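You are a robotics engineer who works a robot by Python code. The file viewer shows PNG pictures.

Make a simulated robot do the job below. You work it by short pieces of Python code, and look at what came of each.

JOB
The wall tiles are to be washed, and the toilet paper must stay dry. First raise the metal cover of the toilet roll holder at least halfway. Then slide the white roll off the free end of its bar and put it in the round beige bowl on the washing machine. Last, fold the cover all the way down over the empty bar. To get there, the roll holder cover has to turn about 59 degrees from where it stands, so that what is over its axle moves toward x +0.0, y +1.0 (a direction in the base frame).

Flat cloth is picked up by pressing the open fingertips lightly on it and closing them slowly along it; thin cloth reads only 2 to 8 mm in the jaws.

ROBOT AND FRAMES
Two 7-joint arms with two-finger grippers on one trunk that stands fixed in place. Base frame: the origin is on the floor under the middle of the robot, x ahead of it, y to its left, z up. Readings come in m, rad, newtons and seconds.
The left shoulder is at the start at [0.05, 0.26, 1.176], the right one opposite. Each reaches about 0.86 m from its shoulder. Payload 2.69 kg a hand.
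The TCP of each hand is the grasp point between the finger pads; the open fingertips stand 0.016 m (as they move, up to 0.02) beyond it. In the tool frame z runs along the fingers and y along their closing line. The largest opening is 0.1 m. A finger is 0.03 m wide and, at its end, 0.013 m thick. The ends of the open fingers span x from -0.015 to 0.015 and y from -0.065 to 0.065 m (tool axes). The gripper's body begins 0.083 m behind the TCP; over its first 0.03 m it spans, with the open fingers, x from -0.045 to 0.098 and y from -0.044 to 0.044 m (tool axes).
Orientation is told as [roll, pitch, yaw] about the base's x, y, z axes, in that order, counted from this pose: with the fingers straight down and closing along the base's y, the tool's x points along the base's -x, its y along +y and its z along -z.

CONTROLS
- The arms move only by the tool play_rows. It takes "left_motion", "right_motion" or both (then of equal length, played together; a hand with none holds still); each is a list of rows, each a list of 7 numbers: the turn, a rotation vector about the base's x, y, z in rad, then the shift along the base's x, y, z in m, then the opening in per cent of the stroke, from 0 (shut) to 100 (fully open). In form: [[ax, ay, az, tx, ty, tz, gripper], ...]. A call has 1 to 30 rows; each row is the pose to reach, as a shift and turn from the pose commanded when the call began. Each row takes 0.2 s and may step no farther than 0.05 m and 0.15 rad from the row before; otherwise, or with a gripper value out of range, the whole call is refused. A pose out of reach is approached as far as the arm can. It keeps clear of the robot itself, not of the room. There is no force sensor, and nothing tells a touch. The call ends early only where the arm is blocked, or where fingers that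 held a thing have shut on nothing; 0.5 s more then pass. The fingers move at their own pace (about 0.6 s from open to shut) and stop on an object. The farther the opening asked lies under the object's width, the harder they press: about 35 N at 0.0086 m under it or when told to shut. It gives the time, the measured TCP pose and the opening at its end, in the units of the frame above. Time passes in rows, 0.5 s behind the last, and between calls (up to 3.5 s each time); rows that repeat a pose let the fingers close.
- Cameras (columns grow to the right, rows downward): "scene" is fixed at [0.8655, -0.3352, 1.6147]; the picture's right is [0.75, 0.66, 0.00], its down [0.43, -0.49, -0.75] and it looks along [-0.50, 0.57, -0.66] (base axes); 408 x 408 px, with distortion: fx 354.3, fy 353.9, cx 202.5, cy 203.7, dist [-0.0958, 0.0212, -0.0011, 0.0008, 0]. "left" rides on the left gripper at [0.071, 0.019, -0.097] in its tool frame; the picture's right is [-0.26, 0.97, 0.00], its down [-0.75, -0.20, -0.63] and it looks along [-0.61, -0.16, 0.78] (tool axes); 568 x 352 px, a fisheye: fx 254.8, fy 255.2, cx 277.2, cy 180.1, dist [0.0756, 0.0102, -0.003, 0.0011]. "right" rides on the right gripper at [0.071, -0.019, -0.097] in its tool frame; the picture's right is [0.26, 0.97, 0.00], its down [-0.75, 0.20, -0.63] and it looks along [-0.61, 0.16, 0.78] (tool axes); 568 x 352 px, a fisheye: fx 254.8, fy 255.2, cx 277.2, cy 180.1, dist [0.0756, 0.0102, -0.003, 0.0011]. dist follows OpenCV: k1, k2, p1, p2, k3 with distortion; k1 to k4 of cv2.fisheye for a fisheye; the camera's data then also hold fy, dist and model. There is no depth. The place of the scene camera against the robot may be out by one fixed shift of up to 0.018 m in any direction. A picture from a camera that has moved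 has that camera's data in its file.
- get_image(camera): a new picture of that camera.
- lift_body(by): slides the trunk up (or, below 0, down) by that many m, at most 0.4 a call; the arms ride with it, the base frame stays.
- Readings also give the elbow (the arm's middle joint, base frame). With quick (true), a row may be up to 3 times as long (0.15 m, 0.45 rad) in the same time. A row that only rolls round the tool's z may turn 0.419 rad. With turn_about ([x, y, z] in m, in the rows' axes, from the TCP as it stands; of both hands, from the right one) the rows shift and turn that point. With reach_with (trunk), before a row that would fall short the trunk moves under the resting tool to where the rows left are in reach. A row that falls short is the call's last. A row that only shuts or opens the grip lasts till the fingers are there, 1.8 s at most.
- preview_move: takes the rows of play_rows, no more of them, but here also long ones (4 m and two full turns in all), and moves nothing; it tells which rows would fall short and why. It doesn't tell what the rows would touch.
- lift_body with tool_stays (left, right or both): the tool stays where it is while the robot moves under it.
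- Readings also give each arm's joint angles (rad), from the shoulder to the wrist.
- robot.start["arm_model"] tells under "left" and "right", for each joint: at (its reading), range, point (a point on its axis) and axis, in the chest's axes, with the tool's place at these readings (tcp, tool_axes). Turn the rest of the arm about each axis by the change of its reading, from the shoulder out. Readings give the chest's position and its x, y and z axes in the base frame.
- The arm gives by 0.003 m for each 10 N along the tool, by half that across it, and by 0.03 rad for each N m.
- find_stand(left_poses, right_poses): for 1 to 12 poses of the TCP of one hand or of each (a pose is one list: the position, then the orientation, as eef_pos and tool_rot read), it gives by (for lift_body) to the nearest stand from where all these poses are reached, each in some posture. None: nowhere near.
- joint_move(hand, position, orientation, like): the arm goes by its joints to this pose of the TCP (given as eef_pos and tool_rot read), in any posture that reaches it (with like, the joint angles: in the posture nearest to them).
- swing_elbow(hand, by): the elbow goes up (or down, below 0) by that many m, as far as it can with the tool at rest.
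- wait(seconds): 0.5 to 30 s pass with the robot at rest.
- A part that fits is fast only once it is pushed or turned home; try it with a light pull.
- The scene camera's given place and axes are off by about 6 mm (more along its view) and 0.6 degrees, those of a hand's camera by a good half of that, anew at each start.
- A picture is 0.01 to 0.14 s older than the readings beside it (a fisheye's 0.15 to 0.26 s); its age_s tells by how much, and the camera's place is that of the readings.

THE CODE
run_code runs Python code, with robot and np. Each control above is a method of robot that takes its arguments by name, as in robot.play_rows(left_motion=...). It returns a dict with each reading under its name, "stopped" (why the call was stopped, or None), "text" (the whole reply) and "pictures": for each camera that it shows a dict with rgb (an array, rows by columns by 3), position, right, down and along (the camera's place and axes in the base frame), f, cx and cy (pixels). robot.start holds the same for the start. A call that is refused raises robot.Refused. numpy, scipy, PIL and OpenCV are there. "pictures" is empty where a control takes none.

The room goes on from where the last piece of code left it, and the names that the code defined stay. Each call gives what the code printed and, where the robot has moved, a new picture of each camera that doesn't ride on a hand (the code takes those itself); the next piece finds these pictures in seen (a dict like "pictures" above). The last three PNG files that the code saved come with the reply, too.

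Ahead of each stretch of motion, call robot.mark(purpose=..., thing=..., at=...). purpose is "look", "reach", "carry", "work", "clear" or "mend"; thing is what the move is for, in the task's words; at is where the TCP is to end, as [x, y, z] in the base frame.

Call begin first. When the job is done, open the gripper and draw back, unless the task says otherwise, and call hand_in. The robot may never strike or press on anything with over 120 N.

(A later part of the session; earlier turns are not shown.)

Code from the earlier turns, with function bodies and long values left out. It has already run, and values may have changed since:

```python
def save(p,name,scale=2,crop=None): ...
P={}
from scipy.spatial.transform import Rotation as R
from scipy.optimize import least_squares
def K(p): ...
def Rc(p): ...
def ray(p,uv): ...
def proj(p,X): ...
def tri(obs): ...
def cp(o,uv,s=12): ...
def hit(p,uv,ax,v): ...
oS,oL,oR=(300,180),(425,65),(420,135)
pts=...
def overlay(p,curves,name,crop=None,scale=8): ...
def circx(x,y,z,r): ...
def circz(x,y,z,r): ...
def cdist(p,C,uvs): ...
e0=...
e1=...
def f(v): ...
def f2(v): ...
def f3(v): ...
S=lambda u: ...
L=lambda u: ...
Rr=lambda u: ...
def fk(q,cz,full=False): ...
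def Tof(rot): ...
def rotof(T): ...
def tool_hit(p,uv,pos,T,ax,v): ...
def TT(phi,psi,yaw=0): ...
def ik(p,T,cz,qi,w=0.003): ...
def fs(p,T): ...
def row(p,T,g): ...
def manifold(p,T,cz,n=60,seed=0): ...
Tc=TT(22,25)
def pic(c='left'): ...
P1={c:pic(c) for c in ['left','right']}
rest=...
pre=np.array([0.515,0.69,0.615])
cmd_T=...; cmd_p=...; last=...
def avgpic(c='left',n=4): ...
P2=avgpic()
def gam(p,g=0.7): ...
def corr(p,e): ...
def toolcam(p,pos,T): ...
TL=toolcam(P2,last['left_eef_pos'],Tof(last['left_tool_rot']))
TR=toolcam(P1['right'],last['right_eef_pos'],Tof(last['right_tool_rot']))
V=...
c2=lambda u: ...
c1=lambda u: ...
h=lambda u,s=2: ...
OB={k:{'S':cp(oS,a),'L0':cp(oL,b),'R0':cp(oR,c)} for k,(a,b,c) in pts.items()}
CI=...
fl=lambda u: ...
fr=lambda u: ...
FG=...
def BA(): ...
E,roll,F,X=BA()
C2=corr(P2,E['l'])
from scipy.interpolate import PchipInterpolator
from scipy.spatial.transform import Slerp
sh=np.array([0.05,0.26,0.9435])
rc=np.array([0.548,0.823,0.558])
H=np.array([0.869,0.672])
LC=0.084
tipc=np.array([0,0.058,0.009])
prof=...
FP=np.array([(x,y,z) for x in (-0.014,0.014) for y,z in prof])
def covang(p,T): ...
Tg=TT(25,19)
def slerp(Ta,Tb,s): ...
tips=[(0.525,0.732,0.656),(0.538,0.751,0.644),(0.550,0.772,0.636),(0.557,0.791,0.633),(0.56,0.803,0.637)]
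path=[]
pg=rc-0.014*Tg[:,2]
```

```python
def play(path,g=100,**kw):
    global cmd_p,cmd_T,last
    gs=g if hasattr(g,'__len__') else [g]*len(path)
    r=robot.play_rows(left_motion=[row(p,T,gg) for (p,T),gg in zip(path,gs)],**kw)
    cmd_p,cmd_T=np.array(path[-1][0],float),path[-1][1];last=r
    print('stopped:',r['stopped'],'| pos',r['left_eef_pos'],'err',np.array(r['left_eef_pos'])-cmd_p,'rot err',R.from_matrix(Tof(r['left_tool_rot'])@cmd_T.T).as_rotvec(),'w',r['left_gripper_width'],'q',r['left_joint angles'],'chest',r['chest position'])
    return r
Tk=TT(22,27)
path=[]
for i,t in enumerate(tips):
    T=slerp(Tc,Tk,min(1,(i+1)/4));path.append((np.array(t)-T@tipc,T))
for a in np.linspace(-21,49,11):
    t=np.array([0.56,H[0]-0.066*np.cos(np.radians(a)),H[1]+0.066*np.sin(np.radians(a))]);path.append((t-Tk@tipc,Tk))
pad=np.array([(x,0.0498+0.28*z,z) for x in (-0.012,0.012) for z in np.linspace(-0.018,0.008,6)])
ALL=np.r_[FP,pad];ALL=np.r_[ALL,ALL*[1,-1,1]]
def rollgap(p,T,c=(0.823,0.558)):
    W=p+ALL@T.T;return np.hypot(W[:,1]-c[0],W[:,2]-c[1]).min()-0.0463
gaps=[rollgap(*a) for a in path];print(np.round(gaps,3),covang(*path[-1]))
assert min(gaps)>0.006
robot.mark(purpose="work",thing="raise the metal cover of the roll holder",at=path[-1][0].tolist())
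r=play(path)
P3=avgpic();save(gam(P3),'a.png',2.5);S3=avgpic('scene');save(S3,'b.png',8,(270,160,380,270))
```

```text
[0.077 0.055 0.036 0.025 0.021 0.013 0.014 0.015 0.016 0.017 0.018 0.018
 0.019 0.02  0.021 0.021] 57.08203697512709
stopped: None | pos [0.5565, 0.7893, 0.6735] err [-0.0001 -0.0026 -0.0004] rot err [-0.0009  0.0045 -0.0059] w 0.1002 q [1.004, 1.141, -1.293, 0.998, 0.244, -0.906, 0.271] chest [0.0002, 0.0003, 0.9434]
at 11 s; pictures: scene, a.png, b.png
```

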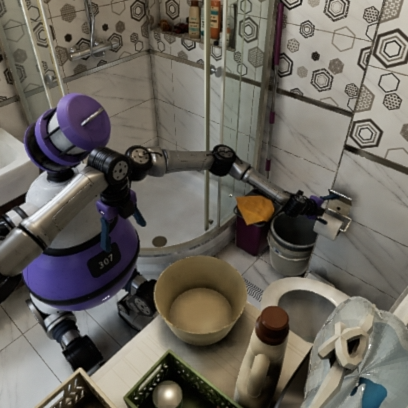

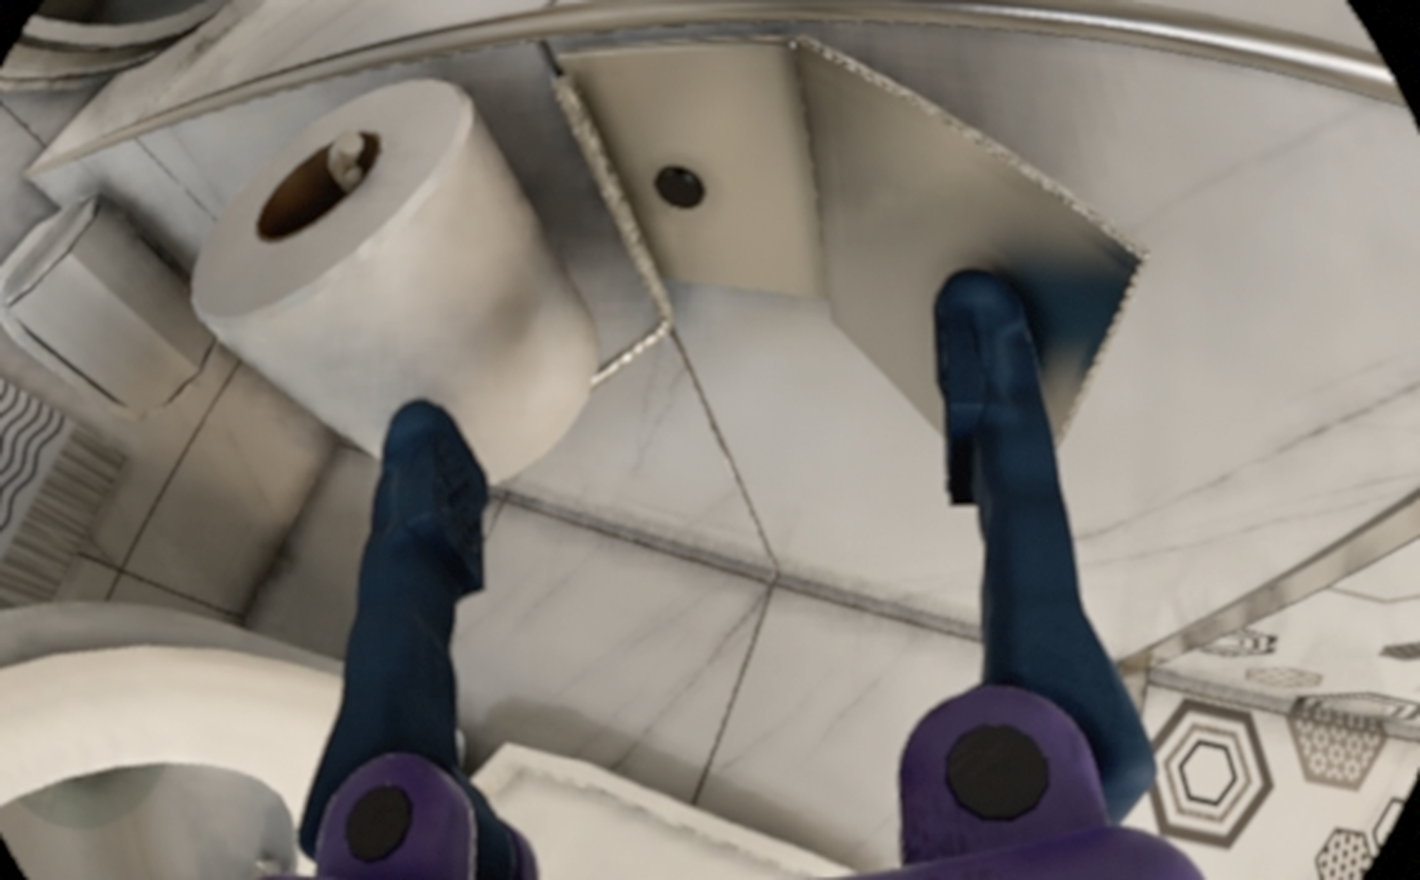

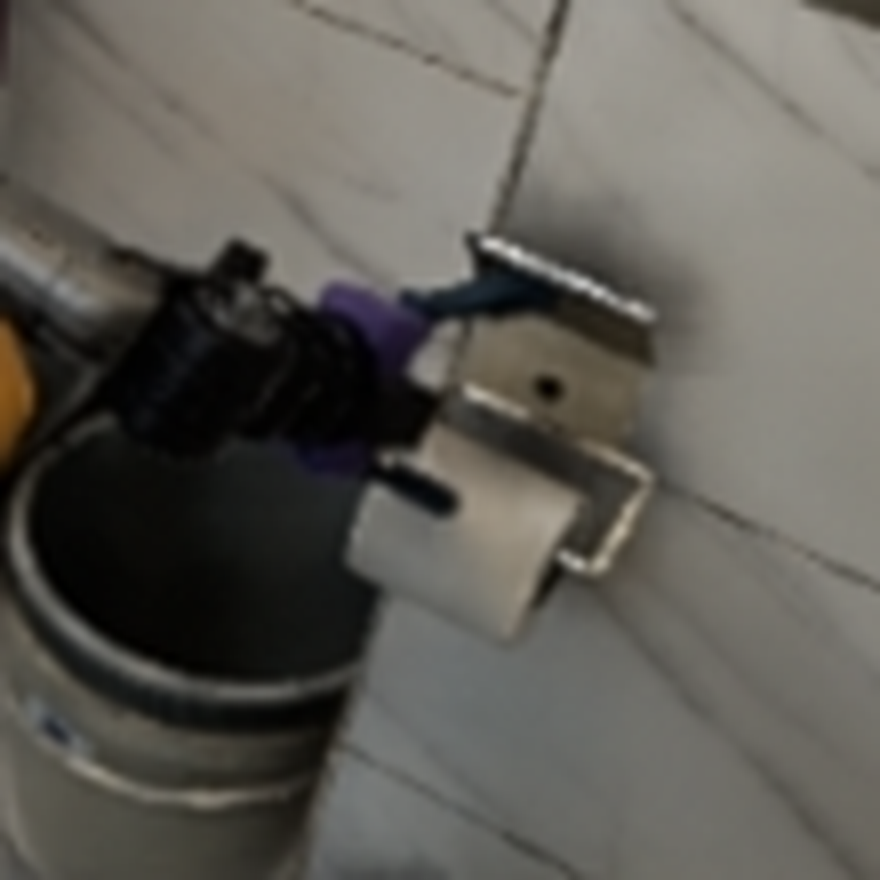

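```python
save(gam(P3),'a.png',7,(70,0,280,200))
save(gam(P3),'b.png',7,(300,0,480,185))
C3=corr(P3,E['l'])
hh=hit(C3,h((797,42),2.5),0,0.5196);ff=hit(C3,h((1146,256),2.5),0,0.5196);print(hh,ff,np.linalg.norm(ff-hh),np.degrees(np.arctan2(ff[2]-hh[2],hh[1]-ff[1])))
```

```text
[0.5196 0.865  0.6758] [0.5196 0.8151 0.74  ] 0.08136574153634517 52.09402604565693
at 11 s; pictures: a.png, b.png
```

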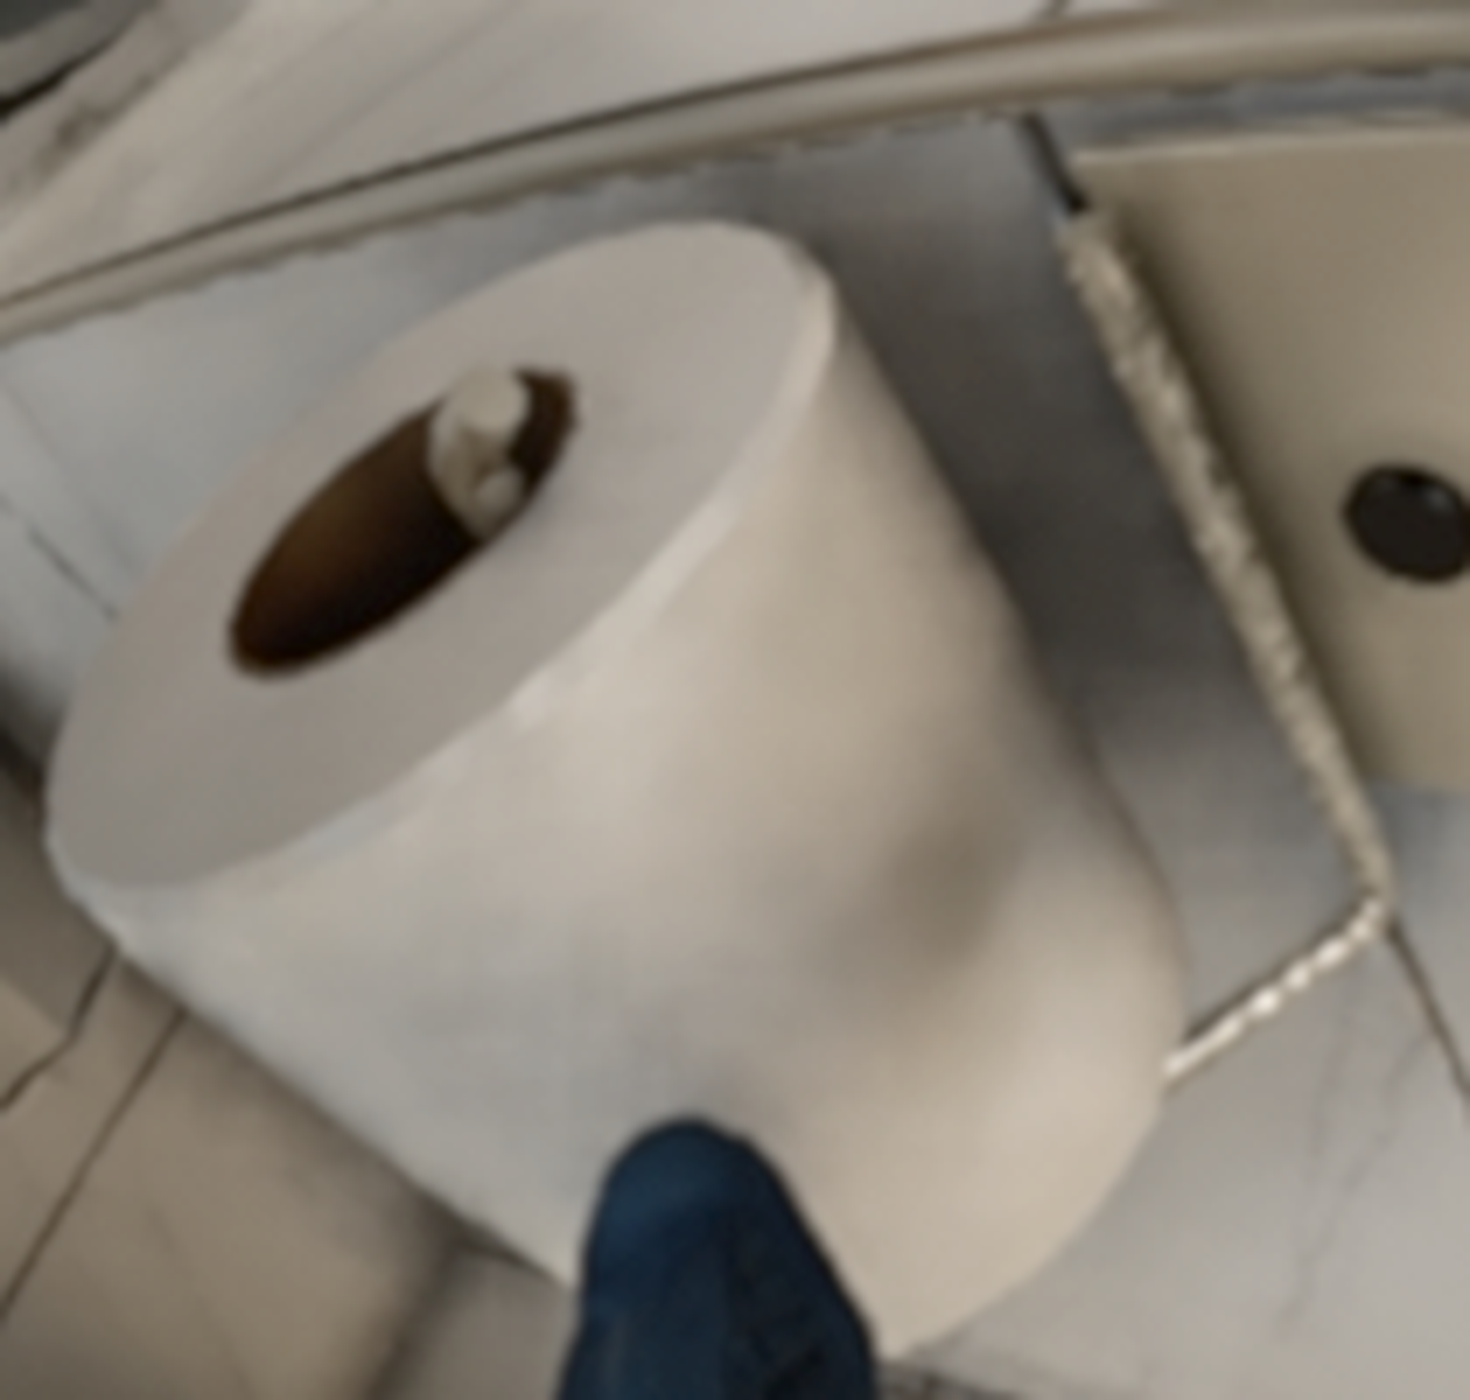

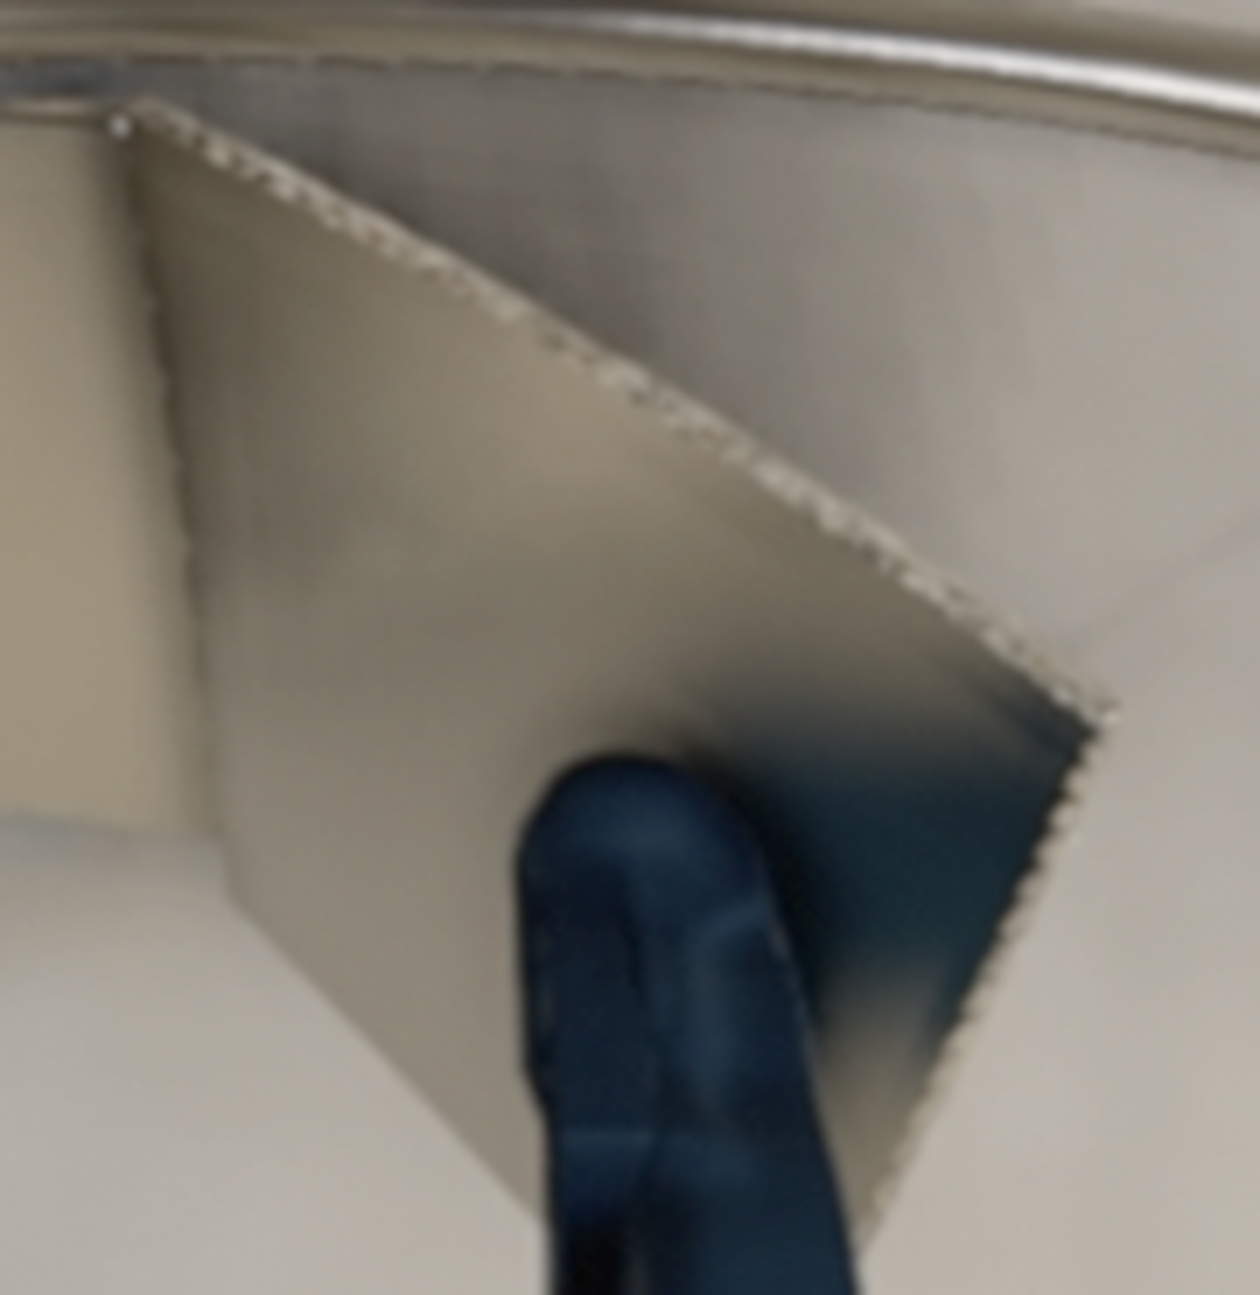

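```python
V['L3']=(P3,'l');V['S3']=(S3,'s')
a3=lambda u:cp((70,0),u,7);b3=lambda u:cp((300,0),u,7);s3_=lambda u:cp((270,160),u,8)
OB['h-']['L3']=b3((135,102))
OB['elbowbar']['L3']=a3((1380,905))
OB['screw']={'L2':c2((1062,327)),'L3':a3((1412,523)),'S3':s3_((548,387))}
OB['pl-']={'L2':c2((878,40)),'L3':a3((1072,158))}
OB['tube']={'L2':c2((882,88)),'L3':a3((1088,222)),'S3':s3_((463,388))}
OB['bartip']={'L2':cp((235,5),(1058,212),18),'L3':a3((487,403))}
OB['up-']={'L3':b3((1108,718)),'S3':s3_((470,235))}
CI+=[('L3',0,[a3(u) for u in [(47,820),(85,690),(200,520),(380,345),(560,250),(700,220),(790,243),(832,310),(725,510),(540,700),(320,840),(130,900)]]),
('L3',1,[a3(u) for u in [(1170,900),(1186,1000),(1150,1130),(1050,1255),(900,1355)]]),
('L3',2,[a3(u) for u in [(228,635),(290,520),(400,425),(560,372),(575,415),(520,510),(400,610),(270,675)]])]
E,roll,F,X=BA();print(E,roll,F,sep='\n')
for k in X:print(k,X[k])
ang=lambda f_:np.degrees(np.arctan2(f_[2]-X['h-'][2],X['h-'][1]-f_[1]))
C3=corr(P3,E['l']);C2=corr(P2,E['l'])
for xx in [0.518,0.52,0.522]:
    a_,b_=hit(C3,b3((135,108)),0,xx),hit(C3,b3((1108,718)),0,xx);c_,d_=hit(C2,c2((1392,55)),0,xx),hit(C2,c2((1247,440)),0,xx)
    print(xx,a_,b_,np.linalg.norm(a_-b_),np.degrees(np.arctan2(b_[2]-a_[2],a_[1]-b_[1])),'|',c_,d_,np.linalg.norm(c_-d_),np.degrees(np.arctan2(d_[2]-c_[2],c_[1]-d_[1])))
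```

```text
rms 1.0526145756995149 3.430712254836682
{'l': array([-0.0019, -0.0051,  0.0035,  0.0034, -0.0073, -0.0057]), 'r': array([ 0.0014, -0.0029,  0.0041,  0.0106, -0.0062,  0.0003]), 's': array([-0.001 , -0.0017, -0.0038,  0.0001, -0.0044,  0.0009])}
[0.5239 0.6197 0.8277 0.5562 0.0462 0.0205]
[[ 0.0126  0.0337 -0.0705]
 [ 0.0106  0.0451 -0.0143]
 [ 0.0115  0.0526  0.0122]]
h- [0.5238 0.8762 0.6725]
h+ [0.6192 0.8775 0.6761]
f- [0.523  0.7922 0.6567]
f+ [0.6215 0.7916 0.6573]
wash [0.4752 0.1236 0.8412]
elbowbar [0.6394 0.8747 0.6064]
screw [0.5723 0.8786 0.6293]
pl- [0.5277 0.8807 0.6051]
tube [0.5334 0.8779 0.6059]
bartip [0.5109 0.8265 0.5835]
up- [0.526  0.8241 0.7408]
0.518 [0.518  0.8645 0.6766] [0.518  0.8156 0.738 ] 0.07853127793350519 51.47405969047611 | [0.518  0.8644 0.6704] [0.518  0.786  0.6569] 0.07962701327728433 -9.753582360232826
0.52 [0.52   0.8682 0.6753] [0.52   0.8177 0.7387] 0.08100093406139798 51.47405969047614 | [0.52   0.8685 0.6707] [0.52   0.7886 0.6569] 0.0811251497497228 -9.75358236023282
0.522 [0.522  0.8719 0.6741] [0.522  0.8199 0.7394] 0.08347059018929077 51.47405969047616 | [0.522  0.8726 0.671 ] [0.522  0.7912 0.657 ] 0.0826232862221612 -9.753582360232826
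at 11 s; pictures: none, as the robot has not moved
```

```python
print('rot err at pre',R.from_matrix(Tof([1.163,-0.159,-0.354])@Tc.T).as_rotvec())
CAMN=np.array([0.071,0.019,-0.097])
def smooth(p,pos,rot,cmd):
    q=dict(p);o=Tof(rot)@CAMN;c=np.array([p['position'],np.array(pos)+o,np.array(cmd)+o]);print('cam est',np.round((c-c.mean(0))*1000,1).tolist());q['position']=c.mean(0);return q
P2s=smooth(P2,[0.5149,0.6893,0.6137],[1.163,-0.159,-0.354],pre);P3s=smooth(P3,last['left_eef_pos'],last['left_tool_rot'],cmd_p)
arc=[]
for a in [53,57,58]:
    t=np.array([0.56,H[0]-0.066*np.cos(np.radians(a)),H[1]+0.066*np.sin(np.radians(a))]);arc.append((t-Tk@tipc,Tk))
Tg=TT(25,19);rc=np.array([0.549,0.824,0.557]);pg=rc-0.014*Tg[:,2]
def spline(keys,n,ease=True):
    Pk=np.array([k[0] for k in keys],float);Rk=R.from_matrix([k[1] for k in keys])
    d=np.r_[0,np.cumsum(np.linalg.norm(np.diff(Pk,axis=0),axis=1)+0.1*(Rk[1:]*Rk[:-1].inv()).magnitude())];d/=d[-1]
    s=np.arange(1,n+1)/n
    if ease:s=0.4*s+0.6*(3*s**2-2*s**3)
    s=np.clip(s,0,1)
    return list(zip(PchipInterpolator(d,Pk)(s),Slerp(d,Rk)(s).as_matrix()))
down=spline([arc[-1],([0.545,0.765,0.655],TT(23,25)),([0.53,0.748,0.61],TT(24,21)),(pg-0.058*Tg[:,2],Tg)],9)
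print([(round(rollgap(p,T,(0.824,0.557)),3),covang(p,T)) for p,T in down])
assert min(rollgap(p,T,(0.824,0.557)) for p,T in down)>0.01
robot.mark(purpose="work",thing="raise the metal cover of the roll holder",at=arc[-1][0].tolist())
play(arc)
robot.mark(purpose="reach",thing="white toilet roll",at=down[-1][0].tolist())
play(down)
P4=smooth(avgpic(),last['left_eef_pos'],last['left_tool_rot'],cmd_p);save(gam(P4),'a.png',2.5);S4=avgpic('scene');save(S4,'b.png',8,(270,160,380,270))
```

```text
rot err at pre [ 0.0003 -0.0001 -0.0029]
cam est [[-0.8, 0.3, 1.5], [0.3, -0.5, -1.4], [0.4, 0.2, -0.1]]
cam est [[-0.1, -0.6, -0.3], [-0.0, -1.0, -0.1], [0.1, 1.6, 0.3]]
[(np.float64(0.024), np.float64(57.88451707268883)), (np.float64(0.026), np.float64(45.30912926639518)), (np.float64(0.028), np.float64(33.04192282519069)), (np.float64(0.029), np.float64(20.89924150632532)), (np.float64(0.03), np.float64(8.017446140001812)), (np.float64(0.032), np.float64(-3.0731116043545392)), (np.float64(0.03), np.float64(-12.360983548231532)), (np.float64(0.027), np.float64(-20.602186274872604)), (np.float64(0.025), np.float64(-26.58996991420527))]
stopped: None | pos [0.5565, 0.7995, 0.6804] err [-0.0001 -0.0008  0.0003] rot err [-0.0026  0.0029 -0.005 ] w 0.1002 q [1.016, 1.141, -1.286, 0.97, 0.257, -0.887, 0.241] chest [0.0002, 0.0003, 0.9434]
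stopped: None | pos [0.5192, 0.7619, 0.5777] err [ 0.0006 -0.0004 -0.0005] rot err [ 0.002   0.0003 -0.0045] w 0.1002 q [0.805, 1.087, -1.412, 1.019, -0.091, -0.955, 0.709] chest [0.0002, 0.0003, 0.9434]
cam est [[-0.2, -0.2, 0.5], [0.4, -0.1, -0.5], [-0.2, 0.3, 0.0]]
at 14 s; pictures: scene, a.png, b.png
```

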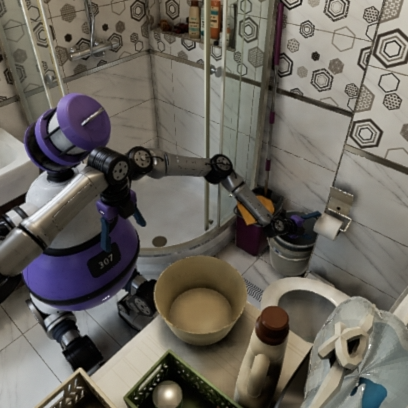

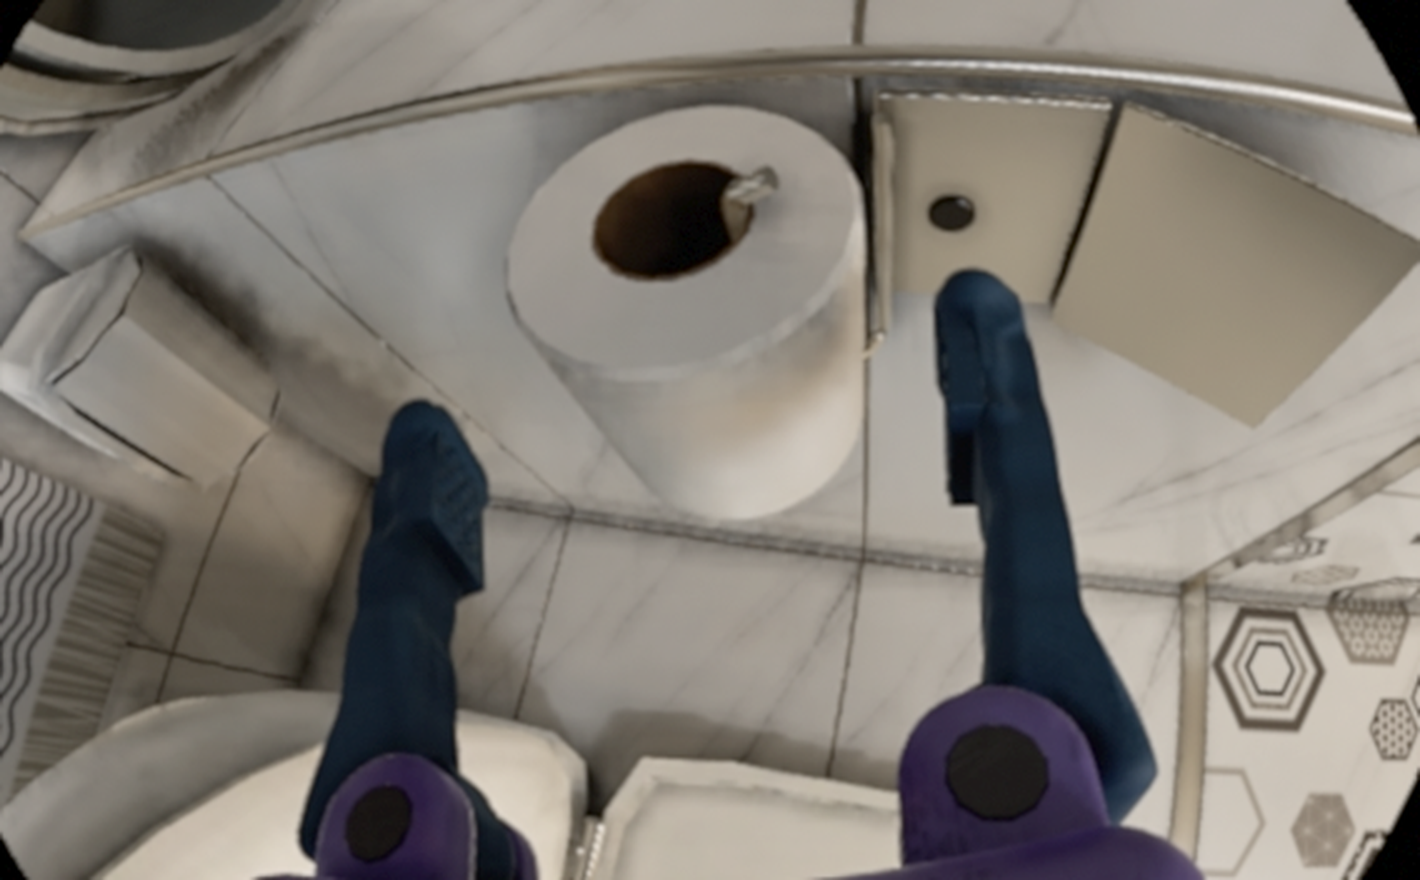

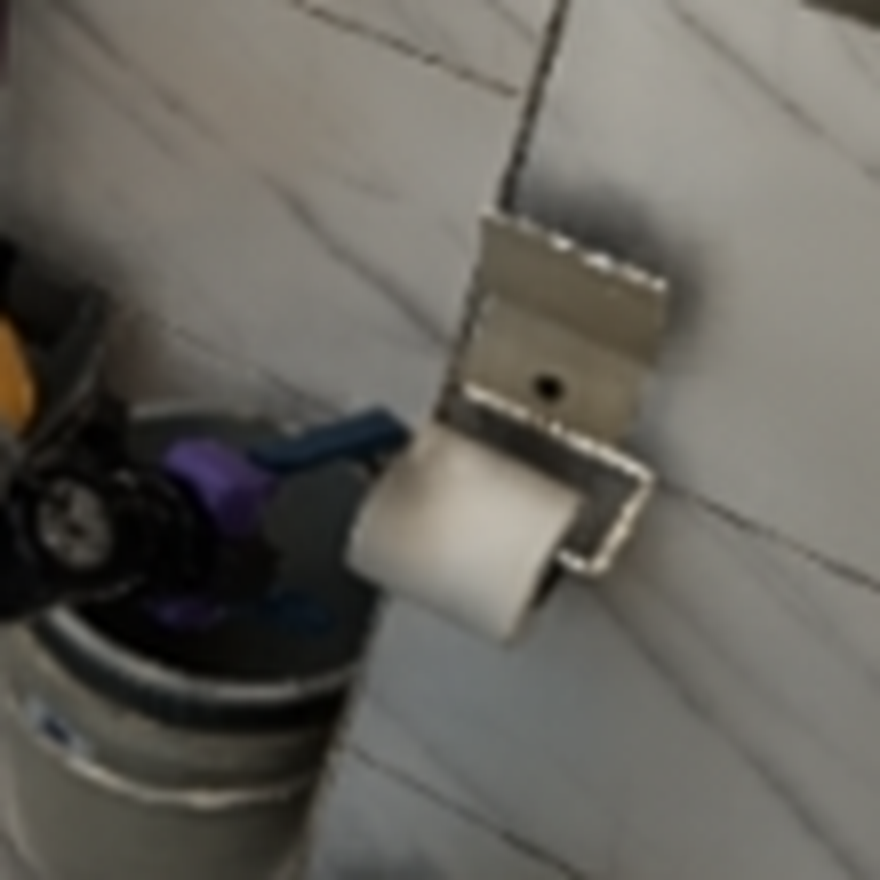

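```python
save(gam(P4),'a.png',7,(195,25,405,215))
save(gam(P4),'b.png',7,(400,25,568,185))
```

```text
at 14 s; pictures: a.png, b.png
```

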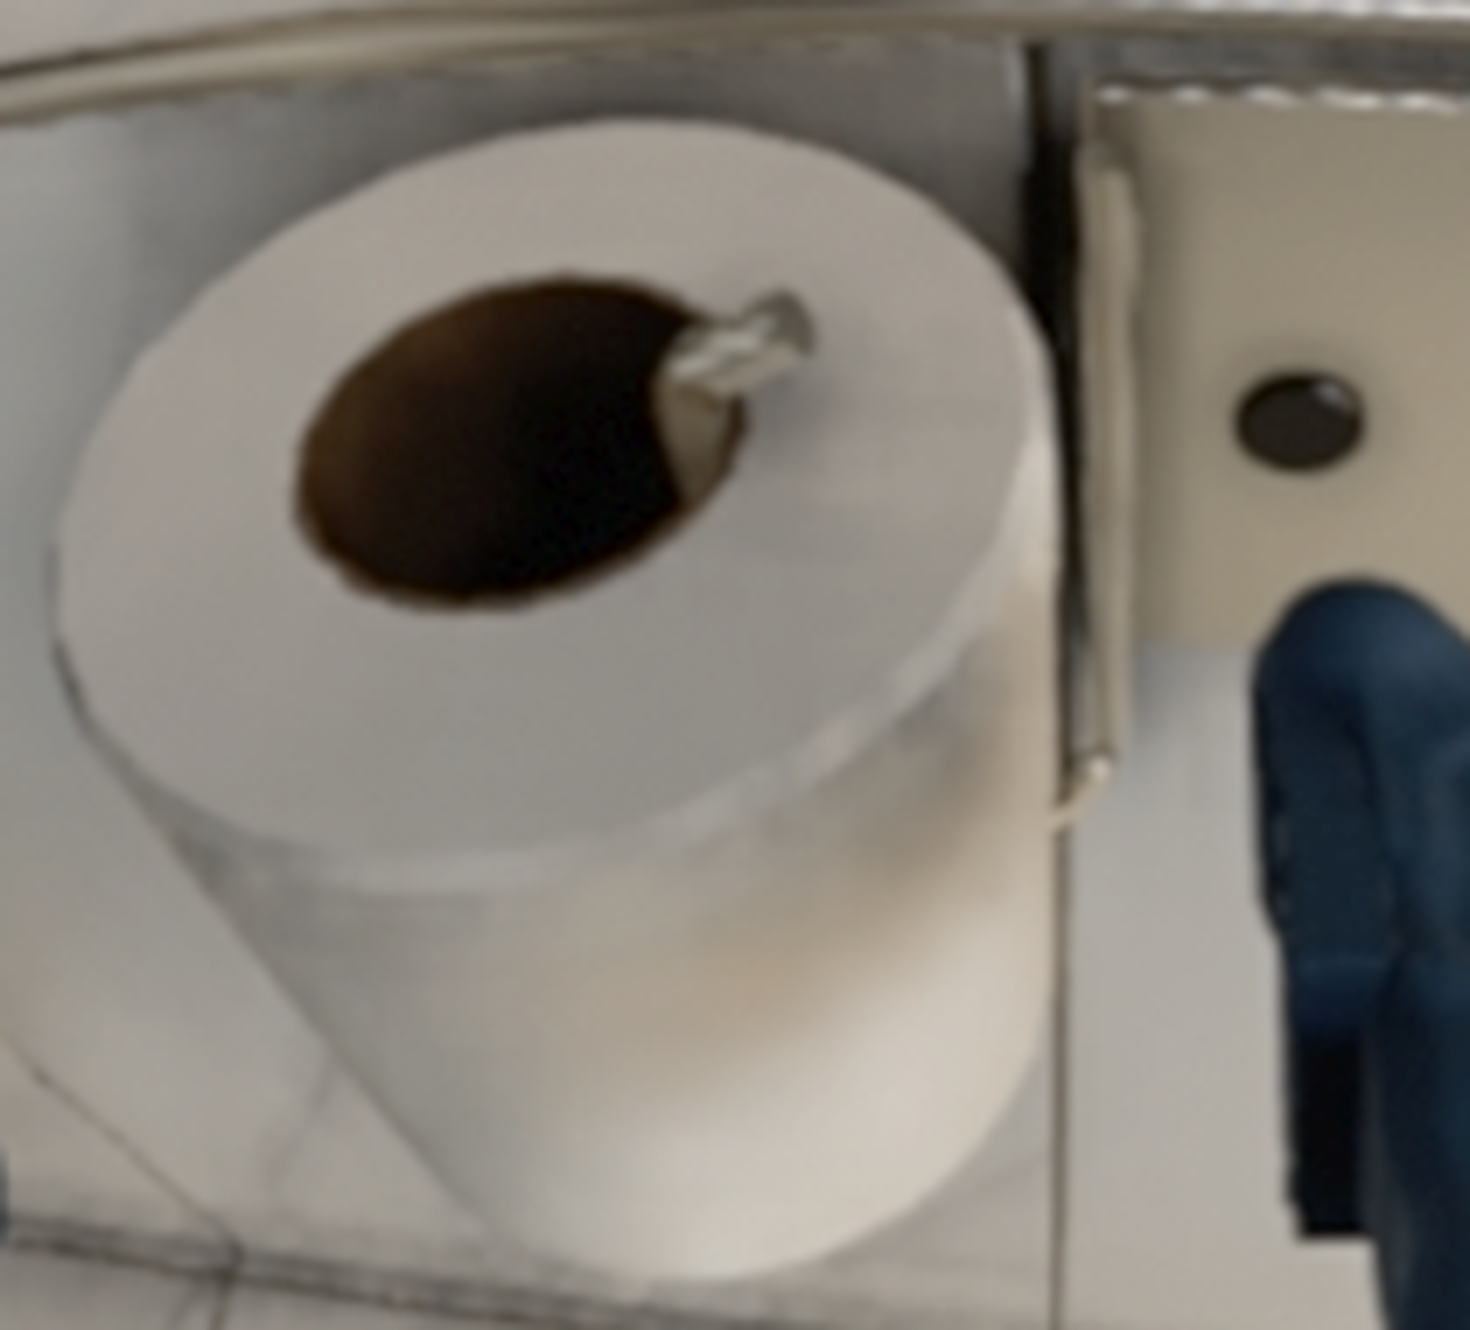

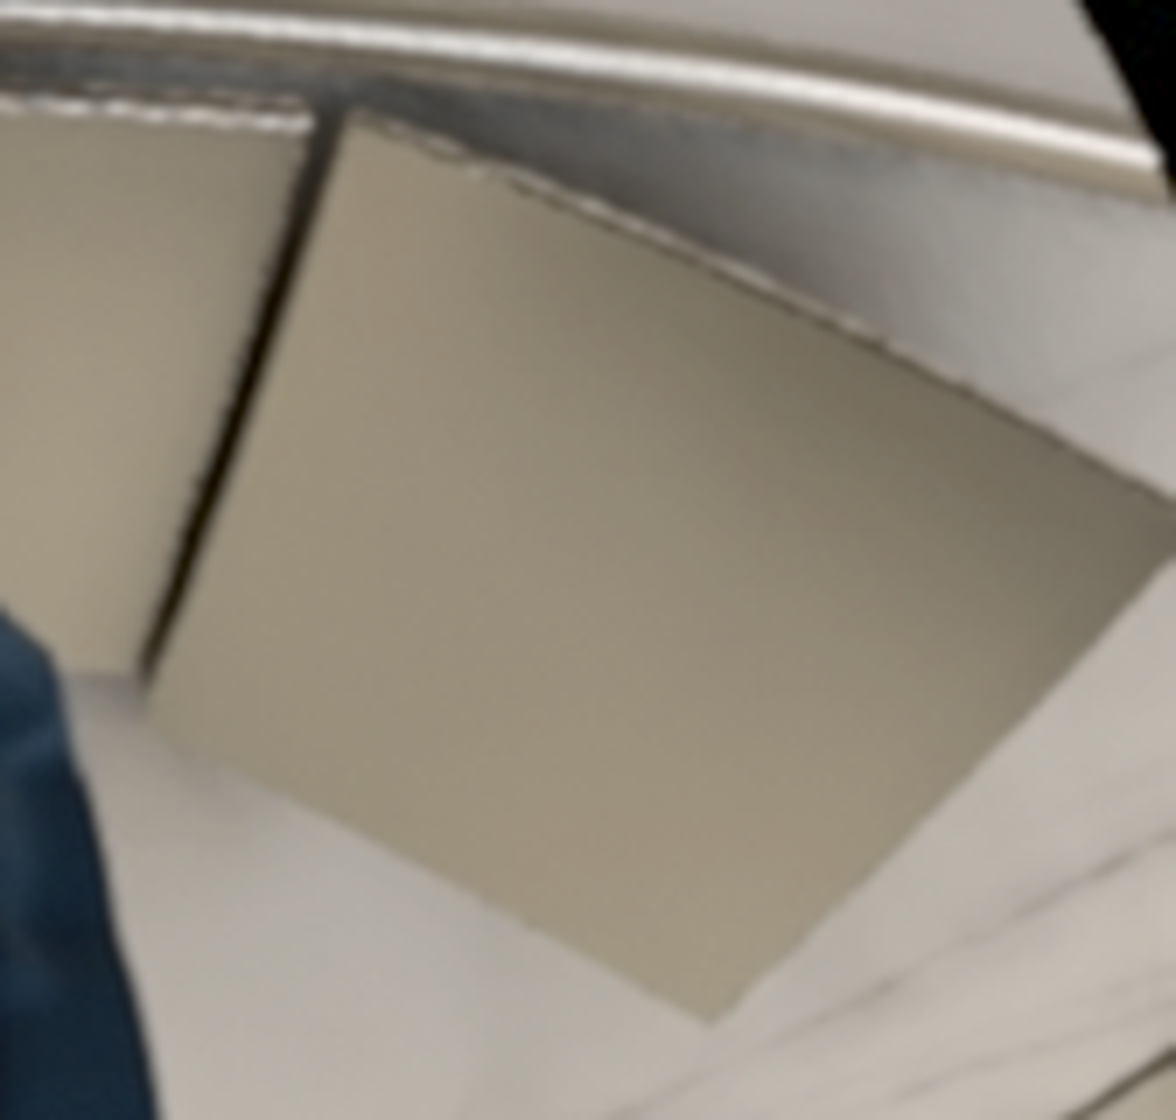

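```python
V['L2']=(P2s,'l');V['L3']=(P3s,'l');V['L4']=(P4,'l');V['S4']=(S4,'s')
TL['position']=CAMN.copy();TR['position']=CAMN*[1,-1,1]
a4=lambda u:cp((195,25),u,7);b4=lambda u:cp((400,25),u,7)
del OB['h-']['L3']
OB['elbowbar']['L4']=a4((1100,765));OB['screw']['L4']=a4((1300,421));OB['pl-']['L4']=a4((1092,96));OB['tube']['L4']=a4((1108,160));OB['bartip']['L4']=a4((785,327))
OB['up2-']={'L4':b4((1205,530)),'S4':s3_((483,210))};OB['up2+']={'L4':b4((712,1026)),'S4':s3_((668,287))}
CI+=[('L4',0,[a4(u) for u in [(56,600),(135,365),(330,195),(520,130),(700,121),(900,183),(1040,340),(1020,540),(900,700),(680,825),(420,872),(220,825),(90,730)]]),
('L4',1,[a4(u) for u in [(500,1235),(600,1272),(720,1281),(870,1230),(990,1120),(1050,990)]]),
('L4',2,[a4(u) for u in [(295,500),(340,390),(440,310),(570,272),(680,300),(748,420),(680,520),(560,593),(450,610),(345,580)]])]
def BA2(near=('L2','L3','L4')):
    keys=list(OB);nn=3*len(near)
    def un(v): return {'l':v[0:6],'r':v[6:12],'s':v[12:18]},v[18:24],v[24:33].reshape(3,3),dict(zip(keys,v[33+nn:].reshape(-1,3))),dict(zip(near,v[33:33+nn].reshape(-1,3)))
    def f(v):
        E,(x0,x1,y,z,r,ri),F,X,D=un(v);C={k:corr(p,E[t]) for k,(p,t) in V.items()};o=[]
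        for k in near:C[k]['position']=C[k]['position']+D[k];o+=list(D[k]/0.0008)
        for t,sp,sr in [('l',0.003,0.006),('r',0.003,0.006),('s',0.01,0.01)]:o+=list(E[t][:3]/sp)+list(E[t][3:]/sr)
        for k in keys:
            for c,uv in OB[k].items():o+=list((proj(C[c],X[k])[0]-uv)/0.8)
        cs=[circx(x0,y,z,r),circx(x1,y,z,r),circx(x0-0.001,y,z,ri)]
        for c,i,u in CI:o+=list(np.array(cdist(C[c],cs[i],u))/0.8)
        tl,tr=corr(TL,E['l']),corr(TR,E['r'])
        for i,sx,a,b,c,d in FG:
            m=F[i]*[sx,-1,1];p=F[i]*[sx,1,1]
            o+=list((proj(tl,[m,p])-[a,b]).ravel()/1.)+list((proj(tr,[m,p])-[c,d]).ravel()/1.)
        return np.array(o)
    v0=np.r_[np.zeros(18),0.52,0.615,0.824,0.557,0.046,0.02,0.012,0.033,-0.072,0.012,0.043,-0.018,0.012,0.052,0.008,np.zeros(nn),np.concatenate([tri([(V[c][0],uv) for c,uv in OB[k].items()])[0] for k in keys])]
    s=least_squares(f,v0,x_scale=0.005,max_nfev=30);print('rms',np.sqrt(np.mean(s.fun**2)),np.abs(s.fun).max());return un(s.x)
E,roll,F,X,D=BA2();print(E,roll,F,D,sep='\n')
for k in X:print(k,X[k])
C4=corr(P4,E['l']);C4['position']=C4['position']+D['L4']
xx=X['up2-'][0];a_,b_=hit(C4,b4((350,118)),0,xx),hit(C4,b4((1205,530)),0,xx);print(a_,b_,np.degrees(np.arctan2(b_[2]-a_[2],a_[1]-b_[1])))
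for u in [(815,335),(655,395),(700,480)]:print('bar',hit(C4,a4(u),1,X['bartip'][1]))
```

```text
rms 0.6740699598471671 2.34195218812738
{'l': array([ 0.001 , -0.0021,  0.0006, -0.0004, -0.0018, -0.0025]), 'r': array([ 0.0022,  0.0018,  0.0015,  0.0051, -0.0044,  0.0006]), 's': array([-0.0022, -0.0022, -0.0036, -0.0001, -0.0036,  0.0008])}
[0.5224 0.6172 0.8241 0.5597 0.0459 0.0206]
[[ 0.0121  0.0329 -0.0741]
 [ 0.0103  0.0441 -0.019 ]
 [ 0.0119  0.051   0.0059]]
{'L2': array([0.0008, 0.0007, 0.0009]), 'L3': array([-0.0009, -0.0006, -0.0007]), 'L4': array([-0.0007,  0.0006, -0.0004])}
h- [0.5222 0.8714 0.6741]
h+ [0.617  0.8752 0.677 ]
f- [0.5217 0.7881 0.6593]
f+ [0.6193 0.7897 0.6584]
wash [0.4754 0.1239 0.8443]
elbowbar [0.6382 0.8718 0.6085]
screw [0.5715 0.8767 0.6314]
pl- [0.5268 0.8785 0.6073]
tube [0.5319 0.8746 0.6087]
bartip [0.5098 0.8239 0.5857]
up- [0.5238 0.8209 0.7437]
up2- [0.5209 0.8337 0.753 ]
up2+ [0.6209 0.8341 0.754 ]
[0.5209 0.8722 0.6746] [0.5209 0.8337 0.7531] 63.89455335536691
bar [0.511  0.8239 0.5877]
bar [0.5175 0.8239 0.5732]
bar [0.5281 0.8239 0.5752]
at 14 s; pictures: none, as the robot has not moved
```

```python
rc=np.array([0.552,0.8238,0.5602]);pg=rc-0.012*Tg[:,2]
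print(pg,np.linalg.norm(pg-0.205*Tg[:,2]-sh))
inn=spline([(cmd_p,cmd_T),(pg,Tg)],7)
print([round(rollgap(p,T,(0.8241,0.5597)),4) for p,T in inn])
t=robot.preview_move(left_motion=[row(p,T,100) for p,T in inn])['text'];print(t)
assert 'every row' in t
robot.mark(purpose="reach",thing="white toilet roll",at=pg.tolist())
play(inn+[inn[-1]],[100]*7+[85])
P5=smooth(avgpic(),last['left_eef_pos'],last['left_tool_rot'],cmd_p);save(gam(P5),'a.png',2.5);S5=avgpic('scene');save(S5,'b.png',8,(270,160,380,270))
```

```text
[0.5469 0.8135 0.5637] 0.642682586321548
[np.float64(0.0197), np.float64(0.0156), np.float64(0.0116), np.float64(0.0088), np.float64(0.0065), np.float64(0.0045), np.float64(0.0028)]
every row is in reach
stopped: None | pos [0.5448, 0.8146, 0.5649] err [-0.0021  0.0011  0.0012] rot err [0.002  0.0003 0.0005] w 0.0873 q [0.862, 0.855, -1.398, 0.463, -0.138, -0.632, 0.709] chest [0.0, 0.0001, 0.9434]
cam est [[-0.6, -0.5, 0.0], [-0.8, 0.8, 0.6], [1.3, -0.3, -0.6]]
at 17 s; pictures: scene, a.png, b.png
```

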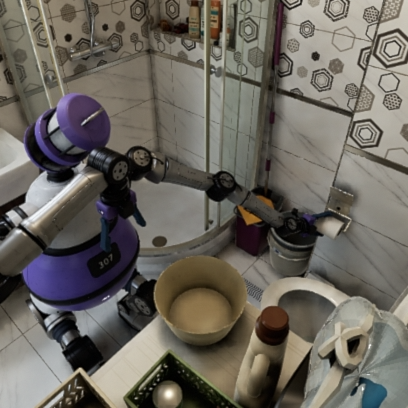

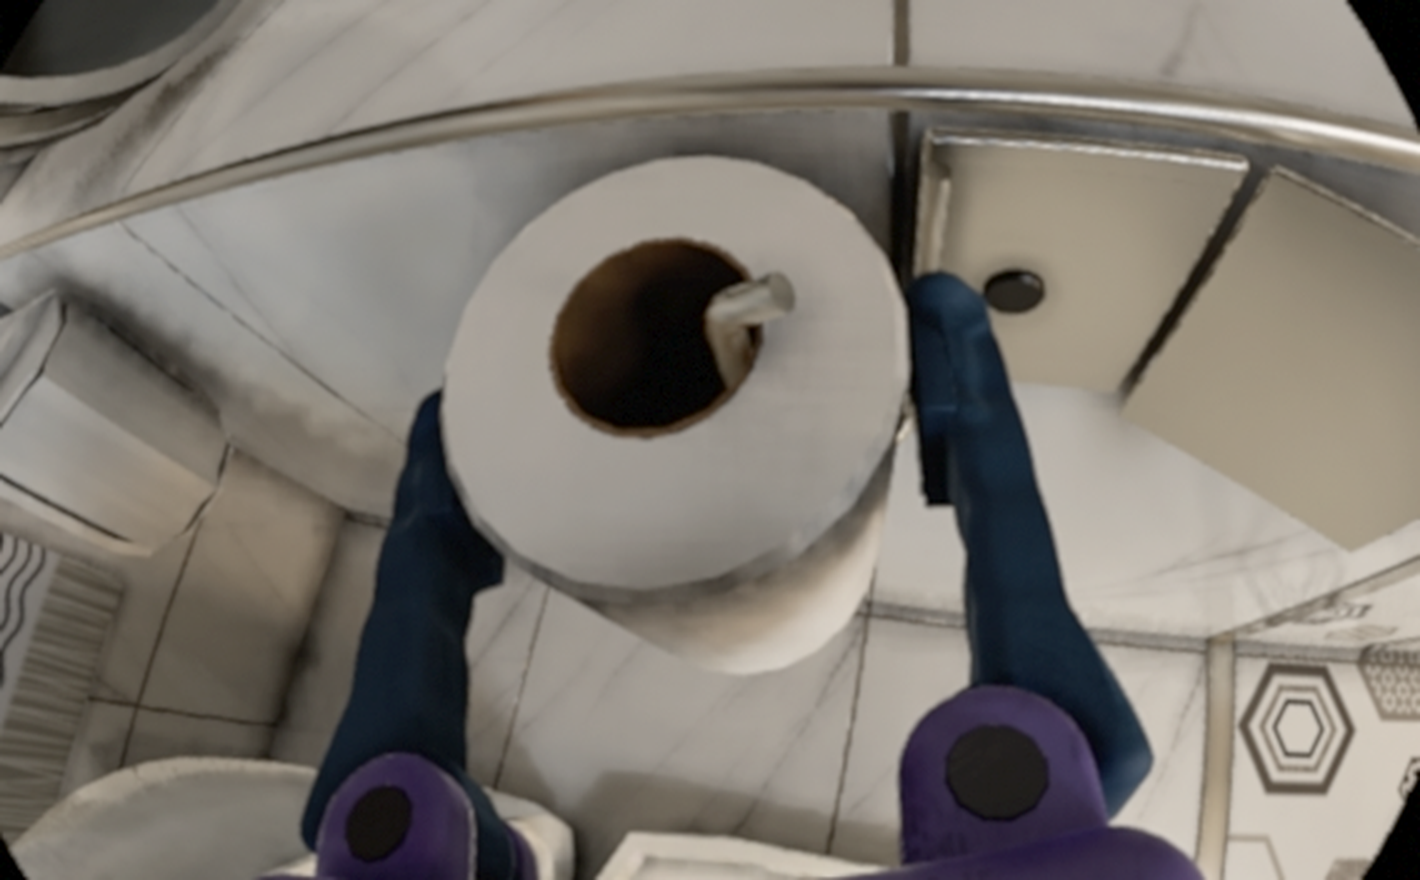

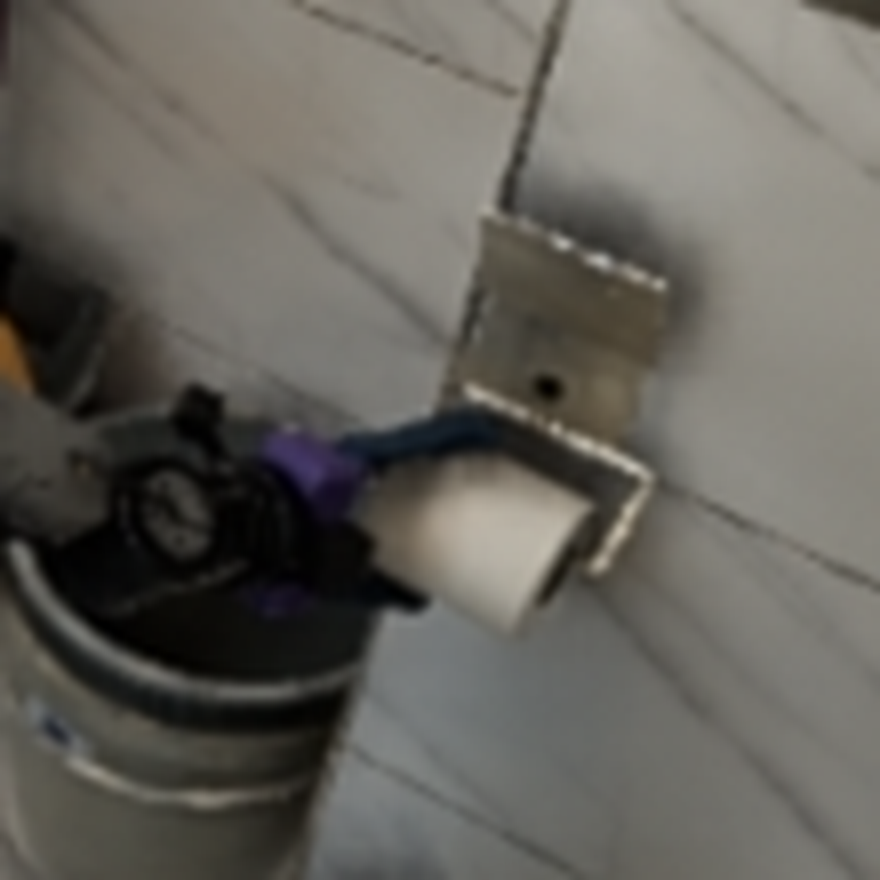

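```python
def circ3(c,a,r):
    a=a/np.linalg.norm(a);u=np.cross(a,[0.1,0.2,1]);u/=np.linalg.norm(u);v=np.cross(a,u);t=np.linspace(0,2*np.pi,91)
    return c+r*(np.outer(np.cos(t),u)+np.outer(np.sin(t),v))
RL,RR,RI=0.095,0.0459,0.0206
def fitroll(obs,c0,a0):
    def f(v):
        c=v[:3];a=v[3:]/np.linalg.norm(v[3:]);cs=[circ3(c,a,RR),circ3(c+RL*a,a,RR),circ3(c-0.001*a,a,RI)];o=[10*(np.linalg.norm(v[3:])-1)]
        for p,i,u in obs:o+=cdist(p,cs[i],u)
        return o
    s=least_squares(f,np.r_[c0,a0],x_scale=[.003]*3+[.05]*3);print('res',np.round(s.fun,1));return s.x[:3],s.x[3:]/np.linalg.norm(s.x[3:])
C5=corr(P5,E['l']);CS=corr(S5,E['s']);hh=lambda L:[h(u,2.5) for u in L]
c5,a5=fitroll([(C5,0,hh([(442,400),(470,295),(530,220),(620,168),(710,155),(800,177),(860,222),(905,300),(880,465),(770,560),(650,595),(530,567),(470,505)])),
(C5,1,hh([(700,662),(750,674),(800,657),(845,622),(870,580)])),(C5,2,hh([(551,355),(575,290),(620,251),(680,237),(730,255),(762,340),(725,403),(645,437),(580,415)]))],[0.522,0.824,0.56],[1,0,0])
print(c5,a5,c5+RL*a5)
pp=(cmd_p+np.array(last['left_eef_pos']))/2
ct,at=Tg.T@(c5-pp),Tg.T@a5
for xt in [0.011,0,-0.011]:print('axis at tool x',xt,ct+at*(xt-ct[0])/at[0])
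print('bartip',hit(C5,h((781,292),2.5),0,0.5098))
cur=[(circ3(c5,a5,RR),'red'),(circ3(c5+RL*a5,a5,RR),'lime'),(circ3(c5,a5,RI),'red')]
overlay(C5,cur,'a.png',(120,30,460,300),4);overlay(CS,cur,'b.png',(290,180,370,260),10)
```

```text
res [-0.   4.4  1.1  2.1  3.8  2.8  0.1  3.3  4.3  0.4  1.2  2.5  0.3  3.6
  0.7  4.   2.3  0.6  1.5  1.8  0.   2.3  2.7  0.3  2.2  0.2  1.4  1.1]
[0.5288 0.827  0.5597] [ 0.9998 -0.0129 -0.0151] [0.6238 0.8258 0.5583]
axis at tool x 0.011 [ 0.011  -0.0003  0.0099]
axis at tool x 0 [ 0.     -0.0006  0.015 ]
axis at tool x -0.011 [-0.011  -0.0008  0.02  ]
bartip [0.5098 0.8221 0.5854]
at 17 s; pictures: a.png, b.png
```

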